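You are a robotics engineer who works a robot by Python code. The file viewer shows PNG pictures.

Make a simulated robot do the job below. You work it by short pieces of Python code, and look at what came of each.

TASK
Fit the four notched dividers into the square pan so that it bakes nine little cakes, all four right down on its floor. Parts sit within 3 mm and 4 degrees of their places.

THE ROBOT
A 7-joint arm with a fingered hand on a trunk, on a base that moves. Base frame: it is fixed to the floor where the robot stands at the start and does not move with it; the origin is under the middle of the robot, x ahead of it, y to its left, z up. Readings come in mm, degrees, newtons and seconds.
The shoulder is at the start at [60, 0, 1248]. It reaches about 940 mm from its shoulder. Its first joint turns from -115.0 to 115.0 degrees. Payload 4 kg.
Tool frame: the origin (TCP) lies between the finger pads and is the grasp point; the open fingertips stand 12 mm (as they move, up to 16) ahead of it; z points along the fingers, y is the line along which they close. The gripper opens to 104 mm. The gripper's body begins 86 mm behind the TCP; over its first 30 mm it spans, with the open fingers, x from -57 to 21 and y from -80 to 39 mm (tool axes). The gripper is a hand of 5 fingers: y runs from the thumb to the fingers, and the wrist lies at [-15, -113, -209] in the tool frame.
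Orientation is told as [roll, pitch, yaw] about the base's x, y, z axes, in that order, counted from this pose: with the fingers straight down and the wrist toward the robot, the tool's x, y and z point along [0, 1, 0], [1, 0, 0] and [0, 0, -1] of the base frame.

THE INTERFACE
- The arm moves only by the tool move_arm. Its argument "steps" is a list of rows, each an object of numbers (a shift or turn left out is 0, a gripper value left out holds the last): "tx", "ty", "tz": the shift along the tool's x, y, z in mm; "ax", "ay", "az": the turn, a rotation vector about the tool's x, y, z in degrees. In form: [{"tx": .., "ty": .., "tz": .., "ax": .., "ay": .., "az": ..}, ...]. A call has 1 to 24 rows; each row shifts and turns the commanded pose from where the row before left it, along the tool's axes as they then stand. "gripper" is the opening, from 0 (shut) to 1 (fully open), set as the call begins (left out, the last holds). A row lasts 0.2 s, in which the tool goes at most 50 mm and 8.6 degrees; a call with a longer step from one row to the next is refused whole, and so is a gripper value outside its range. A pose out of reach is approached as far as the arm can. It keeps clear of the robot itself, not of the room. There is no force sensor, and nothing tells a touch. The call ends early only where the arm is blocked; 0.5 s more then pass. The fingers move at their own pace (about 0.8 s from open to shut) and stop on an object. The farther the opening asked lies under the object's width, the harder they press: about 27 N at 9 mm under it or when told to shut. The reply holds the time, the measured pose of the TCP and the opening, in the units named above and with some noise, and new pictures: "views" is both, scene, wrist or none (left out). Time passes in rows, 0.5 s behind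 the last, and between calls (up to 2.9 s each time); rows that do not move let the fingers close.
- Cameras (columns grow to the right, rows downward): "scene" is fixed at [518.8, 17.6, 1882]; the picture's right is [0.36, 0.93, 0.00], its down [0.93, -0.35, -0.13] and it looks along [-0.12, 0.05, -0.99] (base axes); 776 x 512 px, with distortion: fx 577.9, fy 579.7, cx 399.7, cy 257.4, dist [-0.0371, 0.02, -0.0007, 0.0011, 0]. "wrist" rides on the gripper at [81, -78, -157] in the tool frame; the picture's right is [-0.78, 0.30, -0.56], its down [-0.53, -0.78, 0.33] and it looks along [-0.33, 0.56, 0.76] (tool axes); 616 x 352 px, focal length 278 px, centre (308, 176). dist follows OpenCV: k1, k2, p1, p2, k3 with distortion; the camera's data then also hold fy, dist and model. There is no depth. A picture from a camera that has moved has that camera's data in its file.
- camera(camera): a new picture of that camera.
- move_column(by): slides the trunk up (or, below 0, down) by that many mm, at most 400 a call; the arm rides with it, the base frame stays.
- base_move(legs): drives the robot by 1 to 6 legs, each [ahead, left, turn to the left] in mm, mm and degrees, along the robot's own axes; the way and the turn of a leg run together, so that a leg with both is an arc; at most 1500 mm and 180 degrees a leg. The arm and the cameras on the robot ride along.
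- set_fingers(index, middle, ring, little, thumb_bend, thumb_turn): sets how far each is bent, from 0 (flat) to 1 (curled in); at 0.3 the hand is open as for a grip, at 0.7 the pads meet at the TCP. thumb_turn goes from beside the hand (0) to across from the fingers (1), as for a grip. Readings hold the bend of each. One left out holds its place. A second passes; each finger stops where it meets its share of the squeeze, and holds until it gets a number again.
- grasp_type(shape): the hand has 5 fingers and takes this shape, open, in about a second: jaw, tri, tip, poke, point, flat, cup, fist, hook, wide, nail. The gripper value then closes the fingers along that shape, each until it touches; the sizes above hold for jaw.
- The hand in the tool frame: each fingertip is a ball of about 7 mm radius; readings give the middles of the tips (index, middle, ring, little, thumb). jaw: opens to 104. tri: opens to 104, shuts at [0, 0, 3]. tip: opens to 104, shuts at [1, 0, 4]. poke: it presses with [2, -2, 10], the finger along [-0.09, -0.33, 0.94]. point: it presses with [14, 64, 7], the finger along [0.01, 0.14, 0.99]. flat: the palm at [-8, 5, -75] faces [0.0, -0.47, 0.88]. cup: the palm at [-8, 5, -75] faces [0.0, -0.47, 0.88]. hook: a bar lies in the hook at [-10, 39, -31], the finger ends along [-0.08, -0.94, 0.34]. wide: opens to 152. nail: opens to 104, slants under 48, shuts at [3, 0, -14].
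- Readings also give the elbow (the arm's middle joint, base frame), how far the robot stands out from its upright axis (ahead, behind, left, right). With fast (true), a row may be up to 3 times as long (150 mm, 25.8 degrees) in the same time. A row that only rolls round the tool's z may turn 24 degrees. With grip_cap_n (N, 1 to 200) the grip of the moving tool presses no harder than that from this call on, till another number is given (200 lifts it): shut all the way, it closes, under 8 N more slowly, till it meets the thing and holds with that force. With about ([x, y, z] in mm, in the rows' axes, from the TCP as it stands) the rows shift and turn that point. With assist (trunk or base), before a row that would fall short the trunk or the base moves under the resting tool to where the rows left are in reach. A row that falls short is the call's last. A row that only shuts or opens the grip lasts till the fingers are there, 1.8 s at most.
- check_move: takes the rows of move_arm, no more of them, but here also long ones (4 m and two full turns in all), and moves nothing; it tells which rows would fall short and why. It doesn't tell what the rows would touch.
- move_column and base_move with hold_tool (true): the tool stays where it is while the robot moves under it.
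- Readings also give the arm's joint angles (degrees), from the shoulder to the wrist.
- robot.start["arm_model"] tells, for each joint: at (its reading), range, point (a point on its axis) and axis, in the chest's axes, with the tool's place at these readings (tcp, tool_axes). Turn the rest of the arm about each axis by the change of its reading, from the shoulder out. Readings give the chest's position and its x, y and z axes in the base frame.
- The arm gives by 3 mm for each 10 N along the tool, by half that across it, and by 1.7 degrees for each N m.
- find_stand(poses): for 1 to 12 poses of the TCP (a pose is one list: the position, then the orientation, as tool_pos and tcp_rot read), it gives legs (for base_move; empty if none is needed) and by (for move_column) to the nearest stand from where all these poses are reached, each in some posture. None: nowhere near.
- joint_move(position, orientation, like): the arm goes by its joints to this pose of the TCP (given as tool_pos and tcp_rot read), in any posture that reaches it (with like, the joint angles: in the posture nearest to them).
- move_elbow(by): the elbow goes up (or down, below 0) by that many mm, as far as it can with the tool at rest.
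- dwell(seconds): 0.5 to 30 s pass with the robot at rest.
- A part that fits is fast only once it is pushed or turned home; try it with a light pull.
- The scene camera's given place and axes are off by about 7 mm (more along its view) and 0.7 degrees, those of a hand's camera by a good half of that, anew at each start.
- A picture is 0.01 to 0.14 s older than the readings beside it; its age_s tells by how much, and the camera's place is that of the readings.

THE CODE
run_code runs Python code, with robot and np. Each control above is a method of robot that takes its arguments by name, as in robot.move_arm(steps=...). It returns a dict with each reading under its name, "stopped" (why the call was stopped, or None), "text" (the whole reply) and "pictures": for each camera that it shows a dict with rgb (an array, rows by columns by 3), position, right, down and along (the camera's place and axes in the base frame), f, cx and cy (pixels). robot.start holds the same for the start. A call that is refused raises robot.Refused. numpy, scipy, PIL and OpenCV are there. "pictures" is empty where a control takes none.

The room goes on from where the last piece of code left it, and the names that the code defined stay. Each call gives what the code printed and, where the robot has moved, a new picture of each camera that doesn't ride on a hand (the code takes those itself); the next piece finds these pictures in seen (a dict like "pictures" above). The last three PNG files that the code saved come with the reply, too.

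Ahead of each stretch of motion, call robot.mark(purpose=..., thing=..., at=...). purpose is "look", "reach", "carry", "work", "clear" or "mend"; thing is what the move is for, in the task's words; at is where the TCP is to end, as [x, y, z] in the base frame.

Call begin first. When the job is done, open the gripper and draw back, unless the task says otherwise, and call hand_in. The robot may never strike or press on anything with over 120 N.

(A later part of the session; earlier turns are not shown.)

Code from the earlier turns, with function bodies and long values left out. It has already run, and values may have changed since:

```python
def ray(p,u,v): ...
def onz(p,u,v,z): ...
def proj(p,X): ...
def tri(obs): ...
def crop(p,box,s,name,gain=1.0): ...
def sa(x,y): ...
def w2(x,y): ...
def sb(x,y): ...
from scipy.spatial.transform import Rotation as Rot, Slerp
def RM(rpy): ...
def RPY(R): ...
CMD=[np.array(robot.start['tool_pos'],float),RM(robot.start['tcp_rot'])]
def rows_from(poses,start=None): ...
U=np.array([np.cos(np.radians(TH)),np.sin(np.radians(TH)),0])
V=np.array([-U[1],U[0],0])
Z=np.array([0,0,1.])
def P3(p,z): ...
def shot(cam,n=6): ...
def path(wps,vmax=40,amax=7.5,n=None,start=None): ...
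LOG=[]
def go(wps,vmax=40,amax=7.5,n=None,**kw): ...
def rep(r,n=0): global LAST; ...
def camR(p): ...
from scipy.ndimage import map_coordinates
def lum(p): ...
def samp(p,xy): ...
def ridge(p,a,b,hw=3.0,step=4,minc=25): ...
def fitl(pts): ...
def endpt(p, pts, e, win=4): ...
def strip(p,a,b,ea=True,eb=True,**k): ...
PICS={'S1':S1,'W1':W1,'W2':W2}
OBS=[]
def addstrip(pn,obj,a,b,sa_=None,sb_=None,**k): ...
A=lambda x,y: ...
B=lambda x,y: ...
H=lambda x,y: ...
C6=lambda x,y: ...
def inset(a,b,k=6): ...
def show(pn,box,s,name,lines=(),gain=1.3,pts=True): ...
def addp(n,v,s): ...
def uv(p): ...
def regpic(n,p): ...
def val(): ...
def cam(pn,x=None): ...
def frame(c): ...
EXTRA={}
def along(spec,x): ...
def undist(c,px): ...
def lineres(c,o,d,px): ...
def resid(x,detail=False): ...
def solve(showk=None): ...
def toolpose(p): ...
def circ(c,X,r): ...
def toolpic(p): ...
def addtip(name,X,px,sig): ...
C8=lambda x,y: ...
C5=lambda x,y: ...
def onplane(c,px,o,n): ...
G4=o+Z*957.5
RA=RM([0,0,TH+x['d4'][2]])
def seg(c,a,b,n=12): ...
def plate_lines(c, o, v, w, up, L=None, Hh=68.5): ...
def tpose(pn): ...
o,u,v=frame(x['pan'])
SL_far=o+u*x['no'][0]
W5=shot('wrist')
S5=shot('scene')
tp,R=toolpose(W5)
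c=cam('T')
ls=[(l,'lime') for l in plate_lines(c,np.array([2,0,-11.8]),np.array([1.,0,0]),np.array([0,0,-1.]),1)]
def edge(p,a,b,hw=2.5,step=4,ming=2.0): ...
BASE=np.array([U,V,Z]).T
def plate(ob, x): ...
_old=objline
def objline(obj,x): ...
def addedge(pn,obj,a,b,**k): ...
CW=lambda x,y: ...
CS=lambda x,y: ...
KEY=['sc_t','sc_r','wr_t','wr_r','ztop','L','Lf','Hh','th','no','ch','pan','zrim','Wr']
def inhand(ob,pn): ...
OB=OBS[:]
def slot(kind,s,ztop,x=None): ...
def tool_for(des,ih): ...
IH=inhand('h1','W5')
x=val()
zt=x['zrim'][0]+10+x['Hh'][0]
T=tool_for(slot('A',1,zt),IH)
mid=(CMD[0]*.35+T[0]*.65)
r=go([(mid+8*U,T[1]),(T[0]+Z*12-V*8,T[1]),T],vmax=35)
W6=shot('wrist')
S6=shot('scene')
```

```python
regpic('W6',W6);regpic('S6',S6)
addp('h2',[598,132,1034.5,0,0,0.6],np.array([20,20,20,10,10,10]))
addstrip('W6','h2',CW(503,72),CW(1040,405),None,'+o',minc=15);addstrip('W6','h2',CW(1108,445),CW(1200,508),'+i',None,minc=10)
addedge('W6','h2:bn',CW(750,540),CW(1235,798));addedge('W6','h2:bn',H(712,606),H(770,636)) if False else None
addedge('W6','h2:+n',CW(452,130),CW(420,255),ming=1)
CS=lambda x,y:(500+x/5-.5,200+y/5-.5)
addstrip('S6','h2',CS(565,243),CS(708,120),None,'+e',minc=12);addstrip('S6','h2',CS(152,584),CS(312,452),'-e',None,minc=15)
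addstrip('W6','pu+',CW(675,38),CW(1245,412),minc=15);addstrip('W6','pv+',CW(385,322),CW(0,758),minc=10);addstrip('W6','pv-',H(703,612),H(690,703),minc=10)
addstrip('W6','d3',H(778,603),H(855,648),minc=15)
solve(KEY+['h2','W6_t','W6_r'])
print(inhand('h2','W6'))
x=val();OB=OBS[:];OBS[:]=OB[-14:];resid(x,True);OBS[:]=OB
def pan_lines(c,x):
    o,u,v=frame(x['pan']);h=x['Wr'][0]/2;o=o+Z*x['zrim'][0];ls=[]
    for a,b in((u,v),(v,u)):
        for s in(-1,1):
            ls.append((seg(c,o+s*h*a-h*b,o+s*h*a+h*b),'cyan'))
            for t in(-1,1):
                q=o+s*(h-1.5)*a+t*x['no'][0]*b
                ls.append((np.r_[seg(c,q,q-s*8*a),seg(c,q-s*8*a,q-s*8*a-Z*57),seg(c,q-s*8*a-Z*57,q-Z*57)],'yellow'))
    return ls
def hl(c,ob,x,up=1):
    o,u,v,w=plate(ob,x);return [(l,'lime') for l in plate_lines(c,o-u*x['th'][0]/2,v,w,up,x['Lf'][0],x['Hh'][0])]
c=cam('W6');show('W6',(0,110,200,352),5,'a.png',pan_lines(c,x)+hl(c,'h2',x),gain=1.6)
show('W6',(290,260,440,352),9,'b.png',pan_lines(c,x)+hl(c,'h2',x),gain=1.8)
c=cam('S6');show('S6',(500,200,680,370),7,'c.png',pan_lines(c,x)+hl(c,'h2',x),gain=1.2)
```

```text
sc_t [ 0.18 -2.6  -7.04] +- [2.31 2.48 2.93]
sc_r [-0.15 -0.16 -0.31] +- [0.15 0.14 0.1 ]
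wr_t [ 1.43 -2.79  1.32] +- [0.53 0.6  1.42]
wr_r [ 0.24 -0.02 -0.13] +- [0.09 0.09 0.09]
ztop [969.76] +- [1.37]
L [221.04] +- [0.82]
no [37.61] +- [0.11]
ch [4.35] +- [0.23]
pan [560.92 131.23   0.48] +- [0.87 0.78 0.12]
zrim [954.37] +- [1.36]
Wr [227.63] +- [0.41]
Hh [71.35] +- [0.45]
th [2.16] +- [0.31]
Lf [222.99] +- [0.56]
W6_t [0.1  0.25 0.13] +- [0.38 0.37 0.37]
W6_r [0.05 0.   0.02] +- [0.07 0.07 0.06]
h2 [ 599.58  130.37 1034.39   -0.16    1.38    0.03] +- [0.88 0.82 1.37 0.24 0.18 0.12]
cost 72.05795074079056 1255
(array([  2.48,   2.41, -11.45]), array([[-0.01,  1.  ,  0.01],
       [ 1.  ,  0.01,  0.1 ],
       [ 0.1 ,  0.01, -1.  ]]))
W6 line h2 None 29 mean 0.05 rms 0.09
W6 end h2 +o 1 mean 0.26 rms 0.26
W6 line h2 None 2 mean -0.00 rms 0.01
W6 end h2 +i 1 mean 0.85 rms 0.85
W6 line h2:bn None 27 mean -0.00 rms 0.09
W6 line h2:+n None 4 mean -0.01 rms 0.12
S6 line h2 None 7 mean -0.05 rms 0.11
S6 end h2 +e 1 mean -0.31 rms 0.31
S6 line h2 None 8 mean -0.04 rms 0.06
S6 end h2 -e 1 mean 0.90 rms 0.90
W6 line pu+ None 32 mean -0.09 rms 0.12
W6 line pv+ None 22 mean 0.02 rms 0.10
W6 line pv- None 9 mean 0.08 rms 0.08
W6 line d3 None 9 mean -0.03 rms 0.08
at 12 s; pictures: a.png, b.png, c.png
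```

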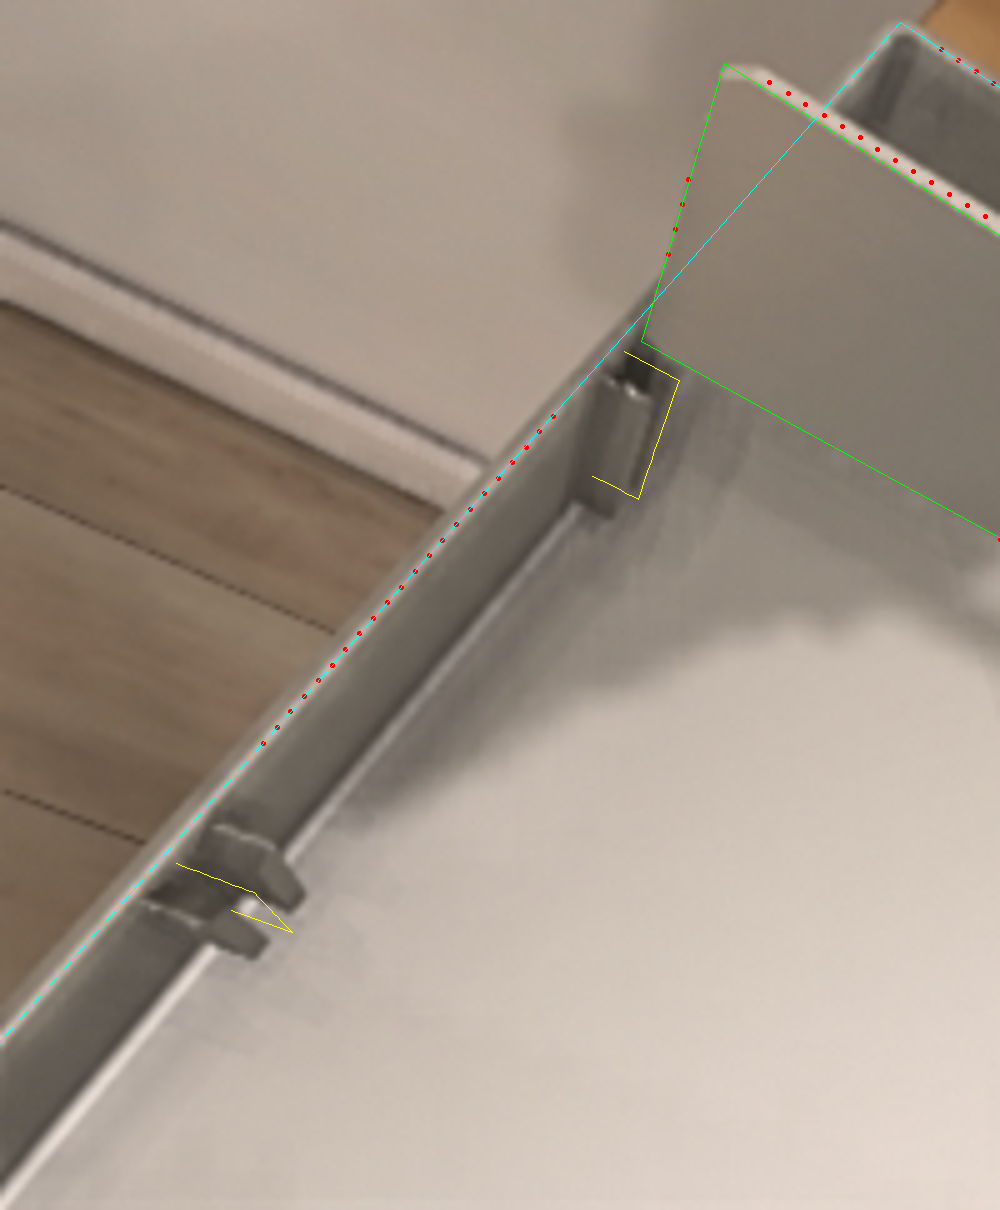

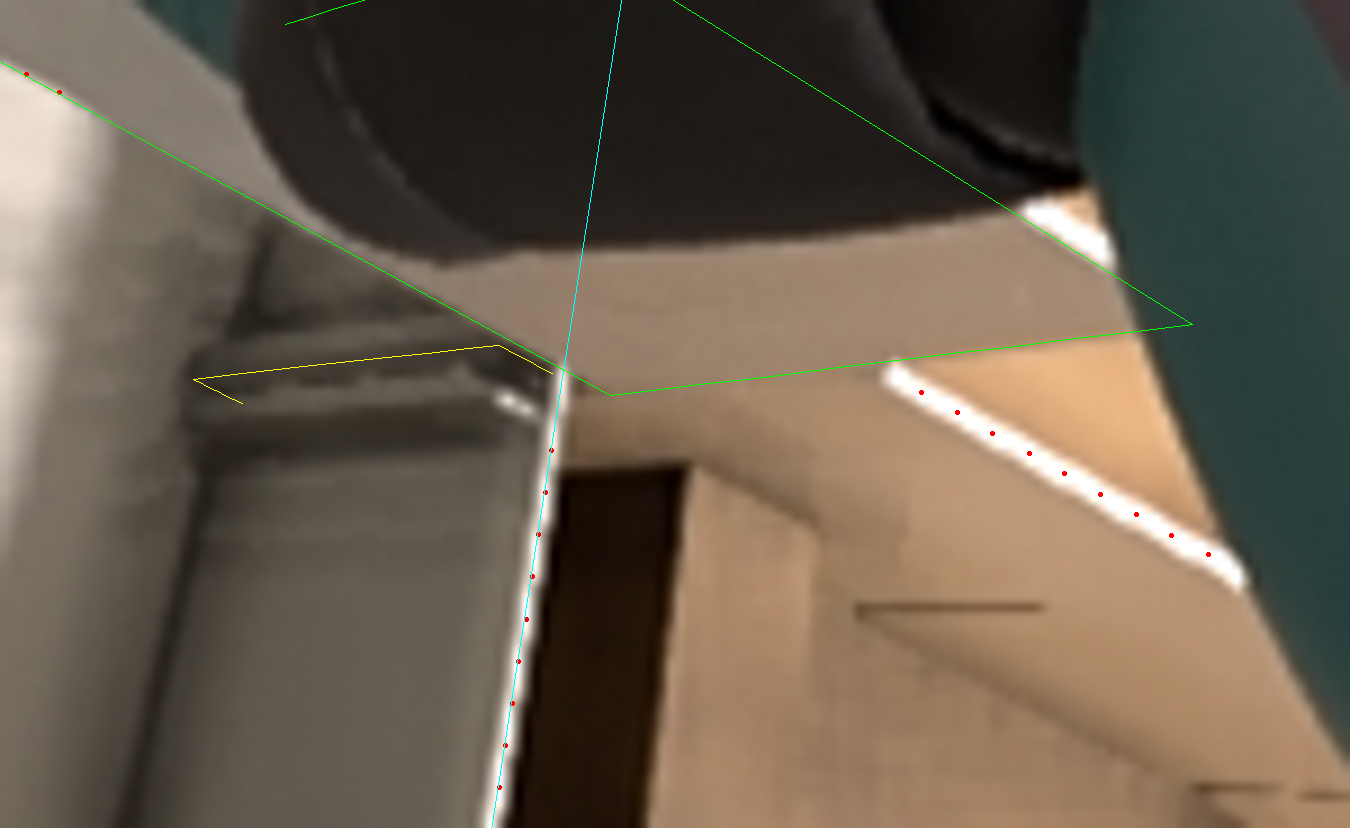

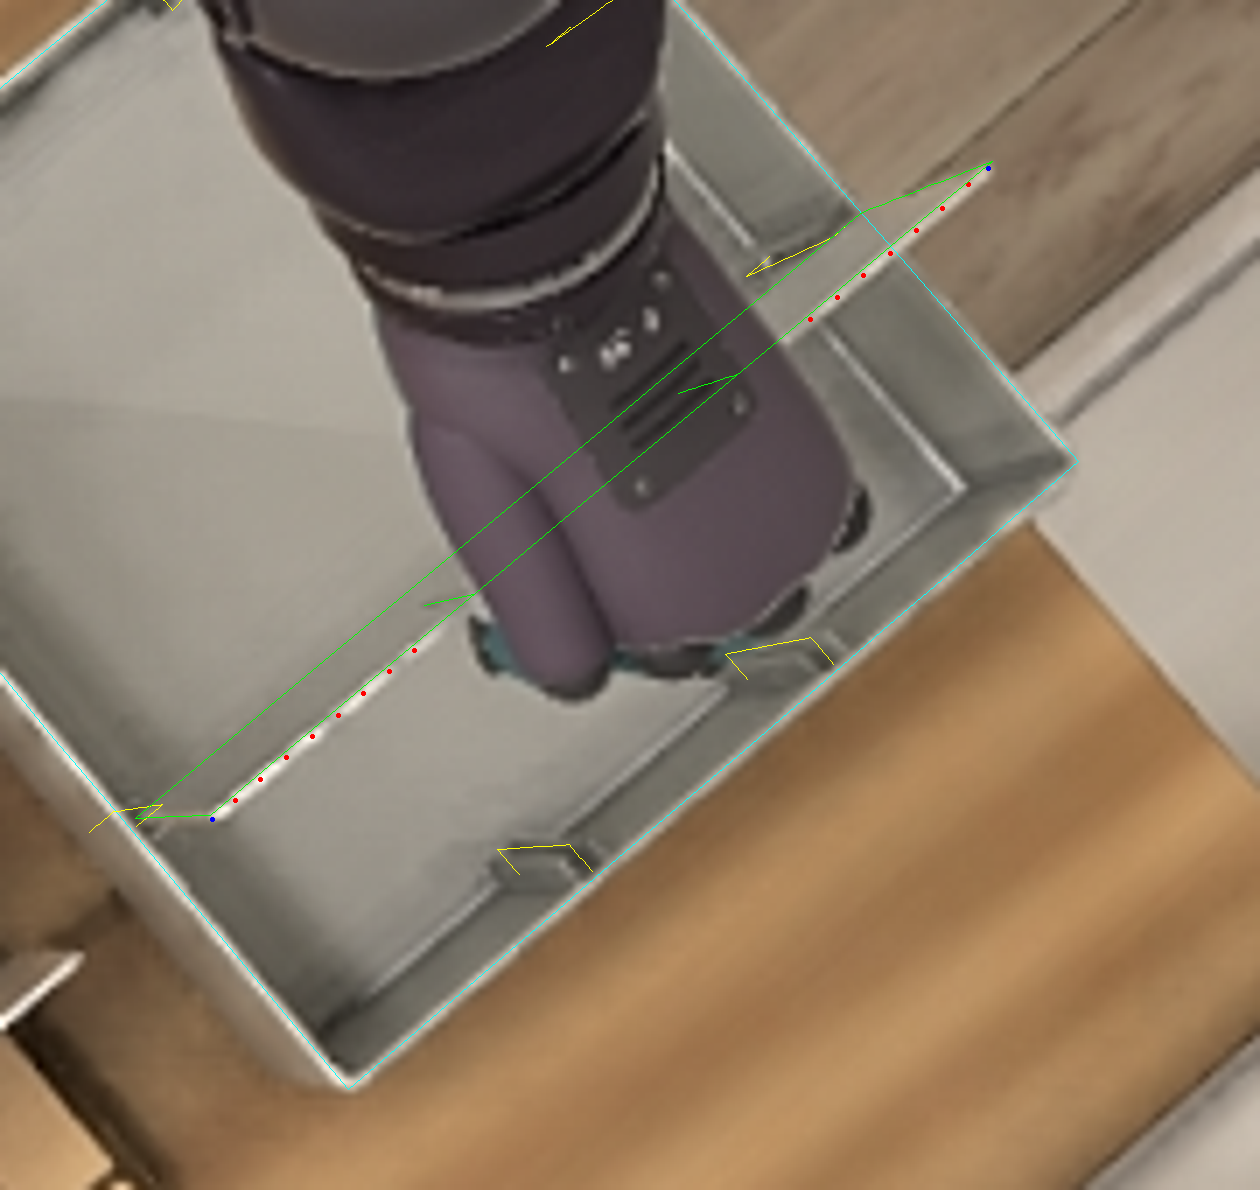

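```python
C9=lambda x,y:(290+x/9-.5,260+y/9-.5)
addedge('W6','h2:-n',C9(920,358),C9(1120,333));addedge('W6','h2:bn',C9(270,218),C9(440,308))
solve(['pan','zrim','Wr','Lf','Hh','h2'])
def corr(ob,pn,des):
    # commanded pose that moves the plate from where it is seen to des
    o,u,v,w=plate(ob,val());dR=des[1]@np.array([u,v,w]);
    return des[0]+dR@(CMD[0]-o),dR@CMD[1]
x=val();des=slot('A',1,x['h2'][2]);des=(des[0]+0.3*V,des[1])
T=corr('h2','W6',des);print(T[0]-CMD[0],RPY(T[1]))
r=go([(T[0]-Z*4,T[1]),(T[0]-Z*26,T[1])],vmax=6)
W7=shot('wrist');W7['r']=r;S7=shot('scene')
c=cam('W6');show(W7,(50,110,440,352),3,'a.png',hl(c,'h2',x),gain=1.6)
c=cam('S6');show(S7,(500,200,680,370),6,'c.png',pan_lines(c,x),gain=1.2)
```

```text
pan [560.91 131.21   0.5 ] +- [0.87 0.78 0.12]
zrim [954.25] +- [1.36]
Wr [227.62] +- [0.41]
Hh [71.28] +- [0.44]
Lf [222.98] +- [0.56]
h2 [ 599.42  130.35 1034.67   -0.27    1.35   -0.  ] +- [0.87 0.82 1.33 0.19 0.17 0.11]
cost 72.97335047554776 1262
[-1.02  1.28 -0.04] [ 0.77 -5.54 19.31]
rows 6 stopped None cmd [526.76 310.46 995.91] [0.77, -5.54, 19.31] meas [526.2, 311.3, 996.3] [0.8, -5.5, 19.2] w 0.0 
 tips [[4.7, 5.5, 5.2], [-8.3, 5.3, 4.8], [-25.0, -4.6, -66.8], [-36.7, -6.3, -70.4], [-1.4, -5.1, 1.8]] 
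 joints [-41.9, 45.4, -7.8, 104.4, 33.1, -12.4, -15.5] chest [2.0, 2.4, 1249.5]
at 14 s; pictures: scene, a.png, c.png
```

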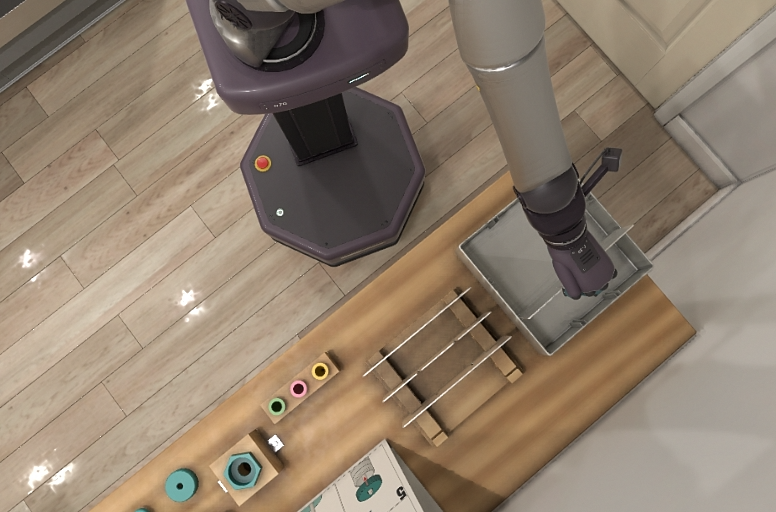

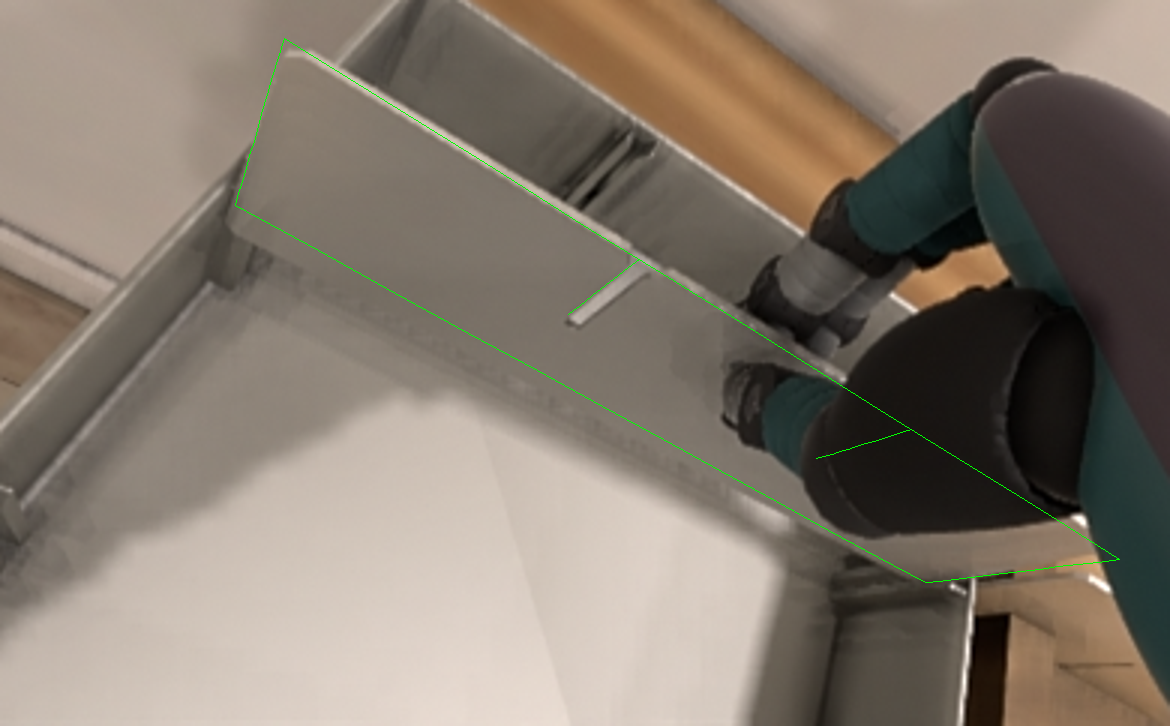

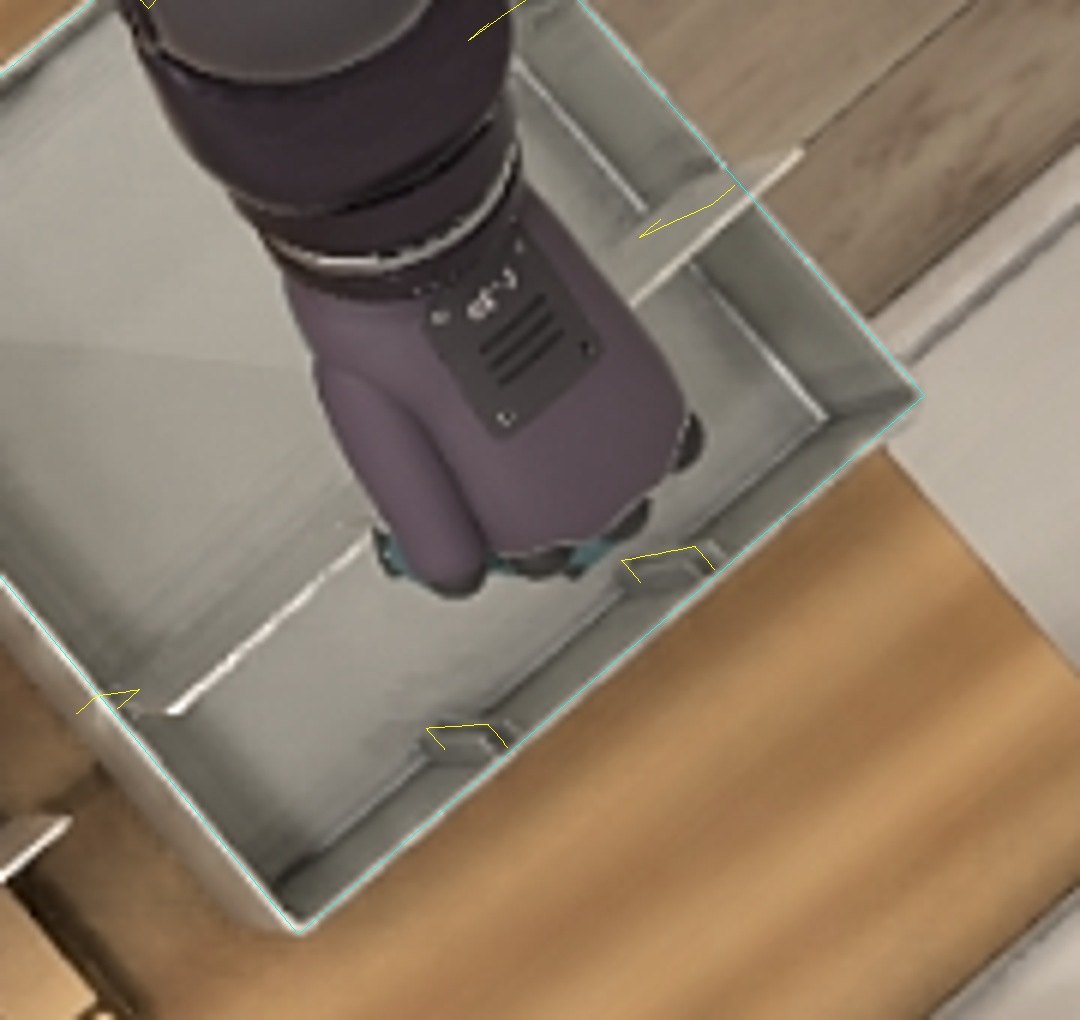

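```python
show(W7,(50,110,330,310),5,'a.png',gain=1.7);show(W7,(290,260,440,352),9,'b.png',gain=1.9);show(S7,(500,200,680,370),7,'c.png',gain=1.2)
```

```text
at 14 s; pictures: a.png, b.png, c.png
```

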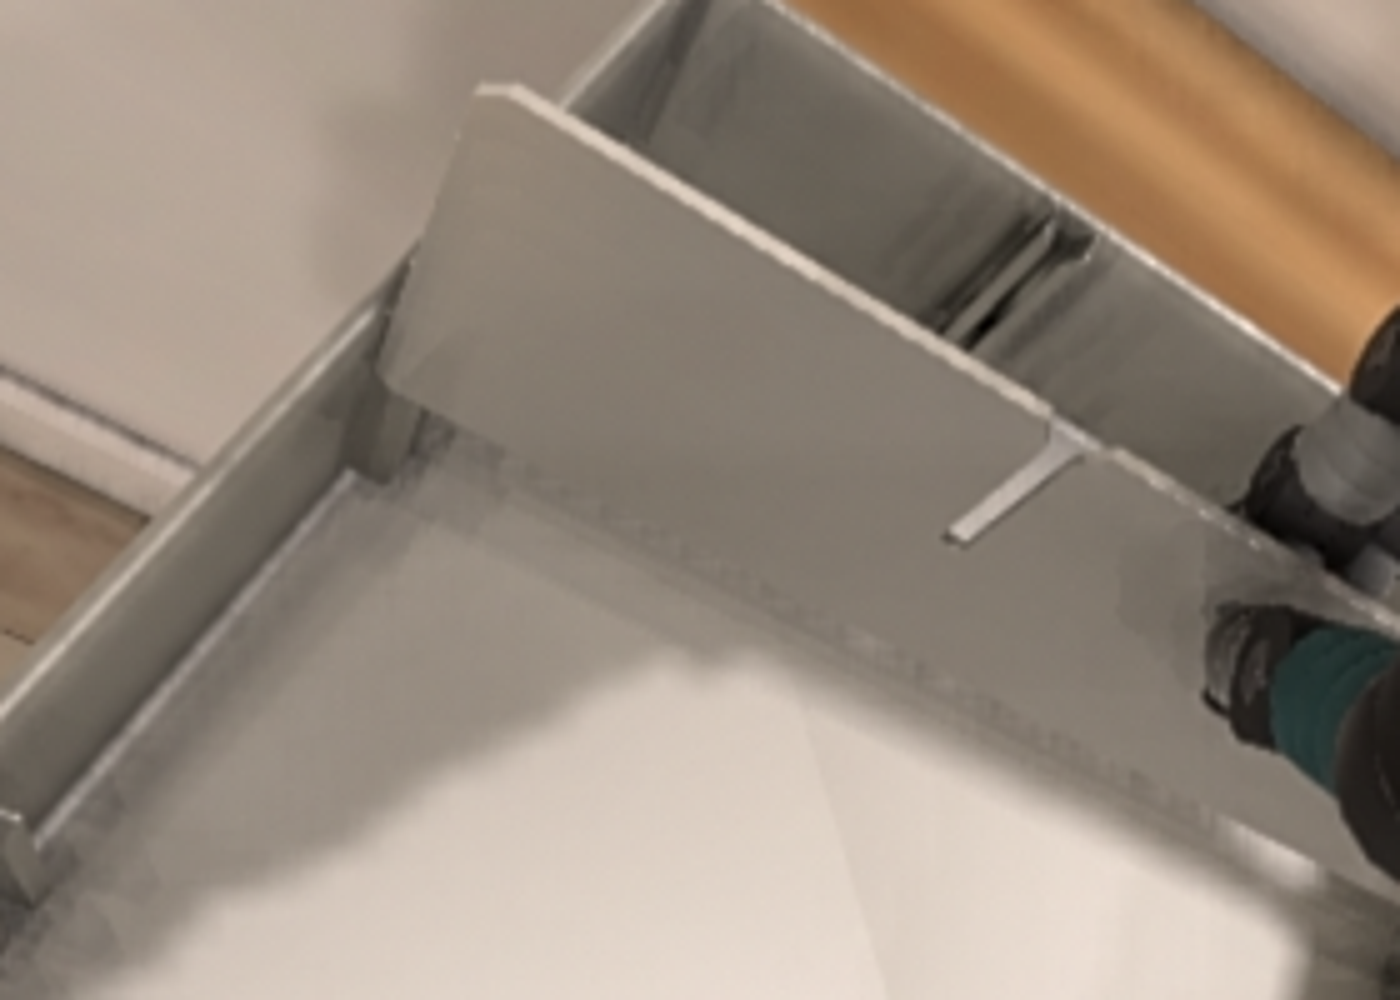

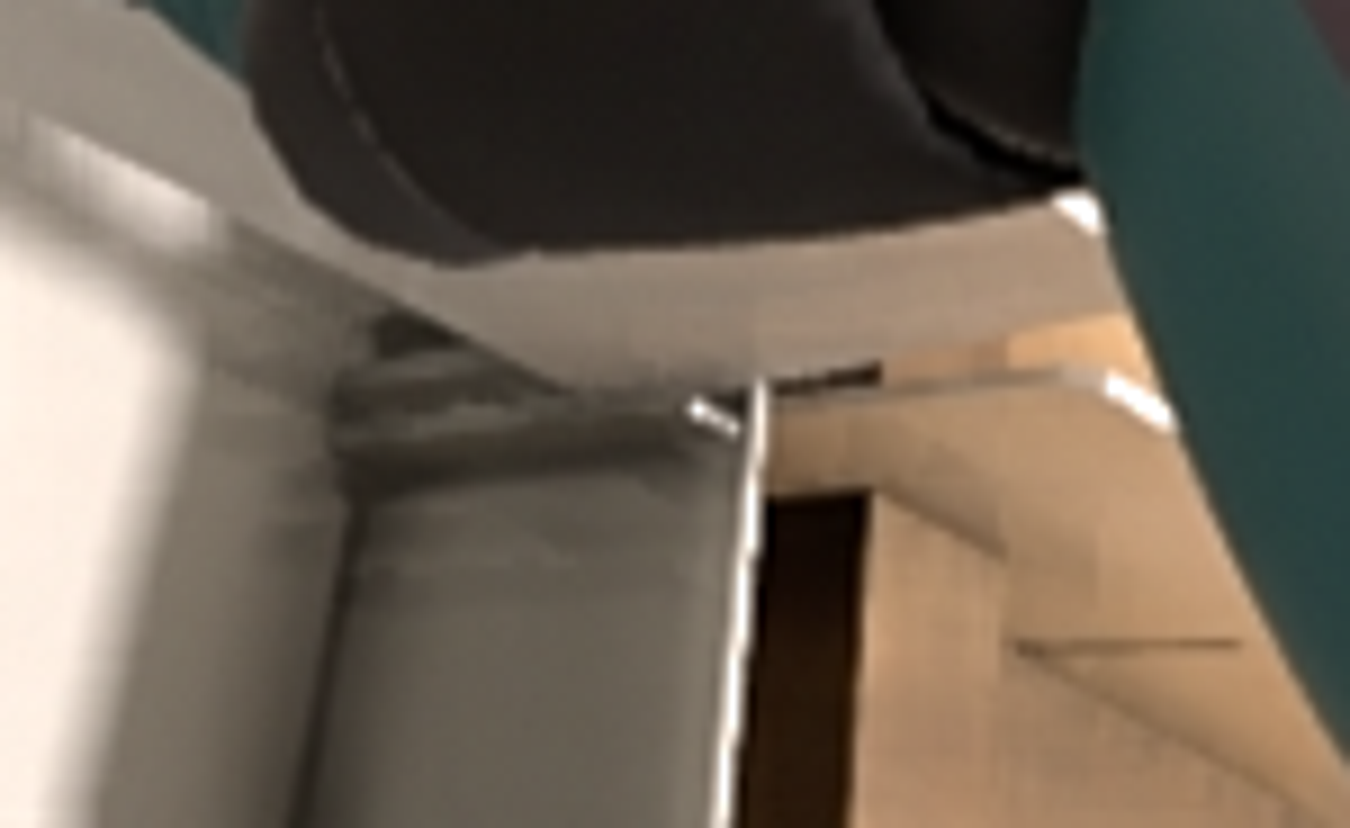

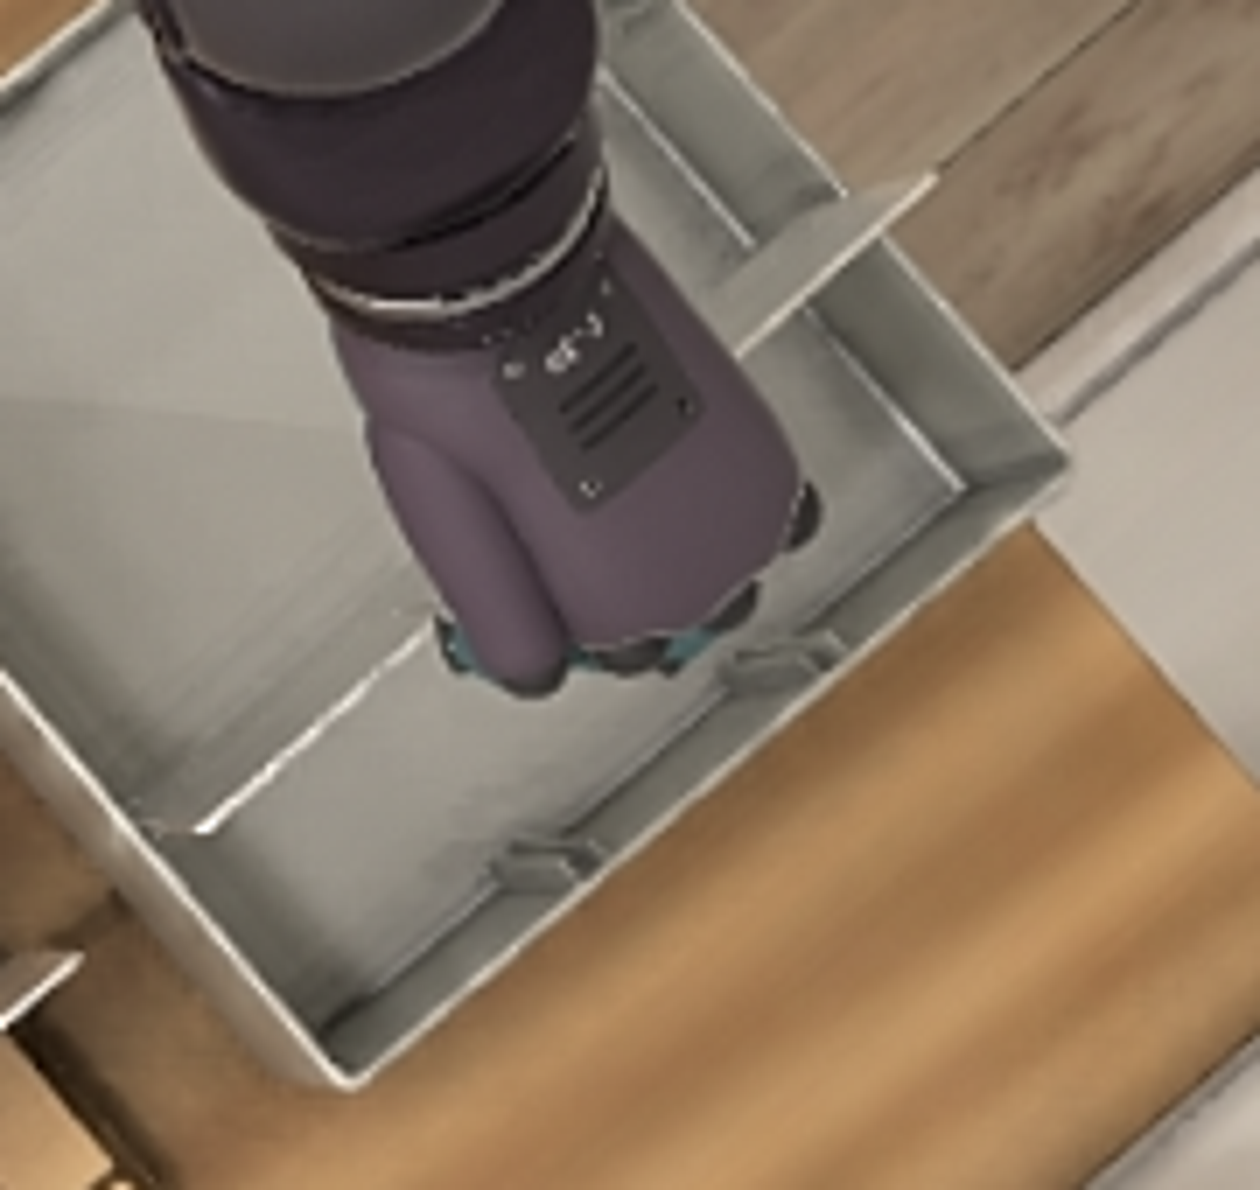

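```python
regpic('W7',W7);regpic('S7',S7)
addp('h3',[598,132,1008,0,0,2],np.array([20,20,20,10,10,10]))
addstrip('W7','h3',CW(513,90),CW(1052,412),None,'+o',minc=15);addstrip('W7','h3',CW(1112,452),CW(1200,508),'+i',None,minc=10)
addedge('W7','h3:bn',C9(70,135),C9(520,378));addedge('W7','h3:bn',CW(400,392),CW(450,420),ming=1)
addedge('W7','h3:+n',CW(455,140),CW(425,230),ming=1);addedge('W7','h3:-n',C9(790,375),C9(1100,314))
C7=lambda x,y:(500+x/7-.5,200+y/7-.5)
addstrip('S7','h3',C7(738,353),C7(936,175),None,'+e',minc=12);addstrip('S7','h3',C7(198,832),C7(425,632),'-e',None,minc=15)
addstrip('W7','pu+',CW(780,5),CW(1335,392),minc=15);addstrip('W7','pv+',CW(380,305),CW(0,712),minc=10);addstrip('W7','pv-',C9(758,400),C9(720,820),minc=10)
addstrip('W7','pv+',CW(672,0),CW(565,102),minc=10)
solve(['pan','zrim','Wr','Lf','Hh','h3','W7_t','W7_r'])
print(inhand('h3','W7'))
def relpan(ob):
    x=val();o,u,v,w=plate(ob,x);po,pu,pv=frame(x['pan'])
    for s in(-1,1):
        for h in(0,1):
            q=o+s*v*x['Lf'][0]/2-h*w*x['Hh'][0]-po;print('+-'[s<0],'bottom' if h else 'top   ',round(q@pu,1),round(q@pv,1),round(q[2],1))
relpan('h3')
x=val();c=cam('W7');show('W7',(50,110,440,352),3,'a.png',hl(c,'h3',x)+pan_lines(c,x),gain=1.6)
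OB=OBS[:];OBS[:]=OB[-16:];resid(x,True);OBS[:]=OB
print(LAST['bend'],[l[2]['bend'] for l in LOG])
```

```text
pan [561.13 131.2    0.48] +- [0.85 0.73 0.1 ]
zrim [953.99] +- [1.28]
Wr [227.57] +- [0.34]
Hh [71.2] +- [0.42]
Lf [222.94] +- [0.5]
W7_t [ 0.11 -0.05 -0.45] +- [0.34 0.31 0.34]
W7_r [-0.02  0.03  0.01] +- [0.06 0.07 0.06]
h3 [ 599.8   130.5  1007.87    0.74    3.56    1.97] +- [0.84 0.76 1.27 0.16 0.16 0.1 ]
cost 79.21012659189387 1423
(array([  0.64,   2.89, -12.1 ]), array([[ 0.01,  1.  ,  0.  ],
       [ 0.99, -0.01,  0.16],
       [ 0.16, -0.  , -0.99]]))
- top    41.6 -112.4 1006.4
- bottom 37.1 -111.6 935.4
+ top    35.8 110.4 1009.3
+ bottom 31.3 111.2 938.3
W7 line h3 None 29 mean 0.05 rms 0.06
W7 end h3 +o 1 mean -0.30 rms 0.30
W7 line h3 None 3 mean -0.07 rms 0.14
W7 end h3 +i 1 mean -0.13 rms 0.13
W7 line h3:bn None 14 mean 0.08 rms 0.13
W7 line h3:bn None 3 mean -0.04 rms 0.05
W7 line h3:+n None 4 mean 0.01 rms 0.13
W7 line h3:-n None 7 mean 0.01 rms 0.13
S7 line h3 None 7 mean 0.04 rms 0.06
S7 end h3 +e 1 mean 0.14 rms 0.14
S7 line h3 None 8 mean -0.06 rms 0.10
S7 end h3 -e 1 mean 0.17 rms 0.17
W7 line pu+ None 31 mean -0.00 rms 0.09
W7 line pv+ None 25 mean 0.04 rms 0.09
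W7 line pv- None 9 mean -0.07 rms 0.11
W7 line pv+ None 5 mean 0.01 rms 0.13
[0.71, 0.7, 1.0, 1.0, 0.71, 1.0] [[0.58, 0.58, 0.95, 0.96, 0.58, 1.0], [0.62, 0.62, 0.95, 0.96, 0.63, 1.0], [0.7, 0.7, 0.99, 1.0, 0.71, 1.0], [0.7, 0.7, 1.0, 1.0, 0.72, 1.0], [0.7, 0.7, 1.0, 1.0, 0.71, 1.0], [0.71, 0.7, 1.0, 1.0, 0.71, 1.0]]
at 14 s; pictures: a.png
```

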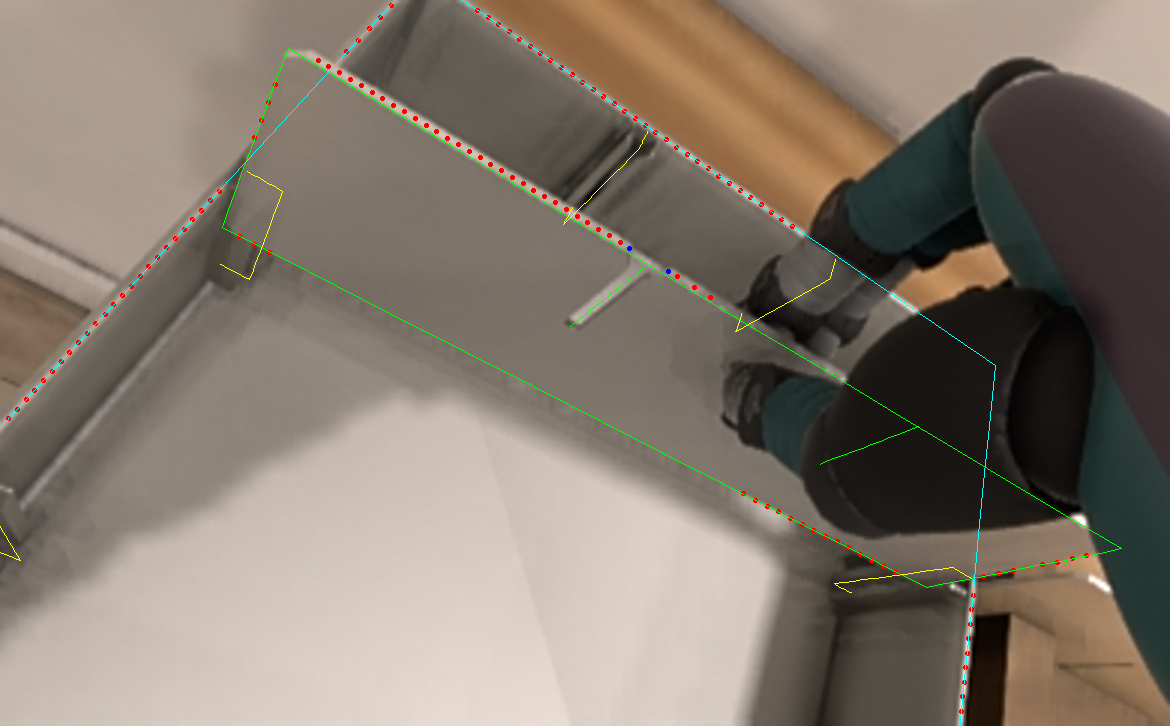

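```python
def rot_about(pose,c,axis,deg):
    dR=Rot.from_rotvec(np.array(axis)*deg,degrees=True).as_matrix();return c+dR@(pose[0]-c),dR@pose[1]
x=val();o,u,v,w=plate('h3',x);po,pu,pv=frame(x['pan'])
cb=o-v*x['Lf'][0]/2-w*x['Hh'][0]
T=rot_about((CMD[0],CMD[1]),cb,pu,1.3);T=(T[0]+Z*13.5,T[1]);print(T[0]-CMD[0])
robot.mark(purpose='mend',thing='notched divider: left end missed its guide',at=T[0].tolist())
r=go([T],vmax=6,gripper=0.0,grip_cap_n=11)
W8=shot('wrist');W8['r']=r;S8=shot('scene')
show(W8,(50,110,330,310),5,'a.png',gain=1.7);show(W8,(290,260,440,352),9,'b.png',gain=1.9);show(S8,(500,200,680,370),7,'c.png',gain=1.2)
```

```text
[ 0.45 -1.33 15.99]
rows 4 stopped None cmd [ 527.21  309.13 1011.9 ] [2.08, -5.55, 19.18] meas [527.6, 308.7, 1011.7] [1.9, -5.7, 19.0] w 0.0 
 tips [[8.5, 5.0, 4.2], [-8.3, 5.3, 4.8], [-25.0, -4.6, -66.8], [-36.7, -6.3, -70.4], [0.7, -6.7, 2.6]] 
 joints [-40.3, 42.9, -6.8, 105.2, 32.2, -11.2, -15.3] chest [2.2, 2.2, 1249.5]
at 16 s; pictures: scene, a.png, b.png, c.png
```

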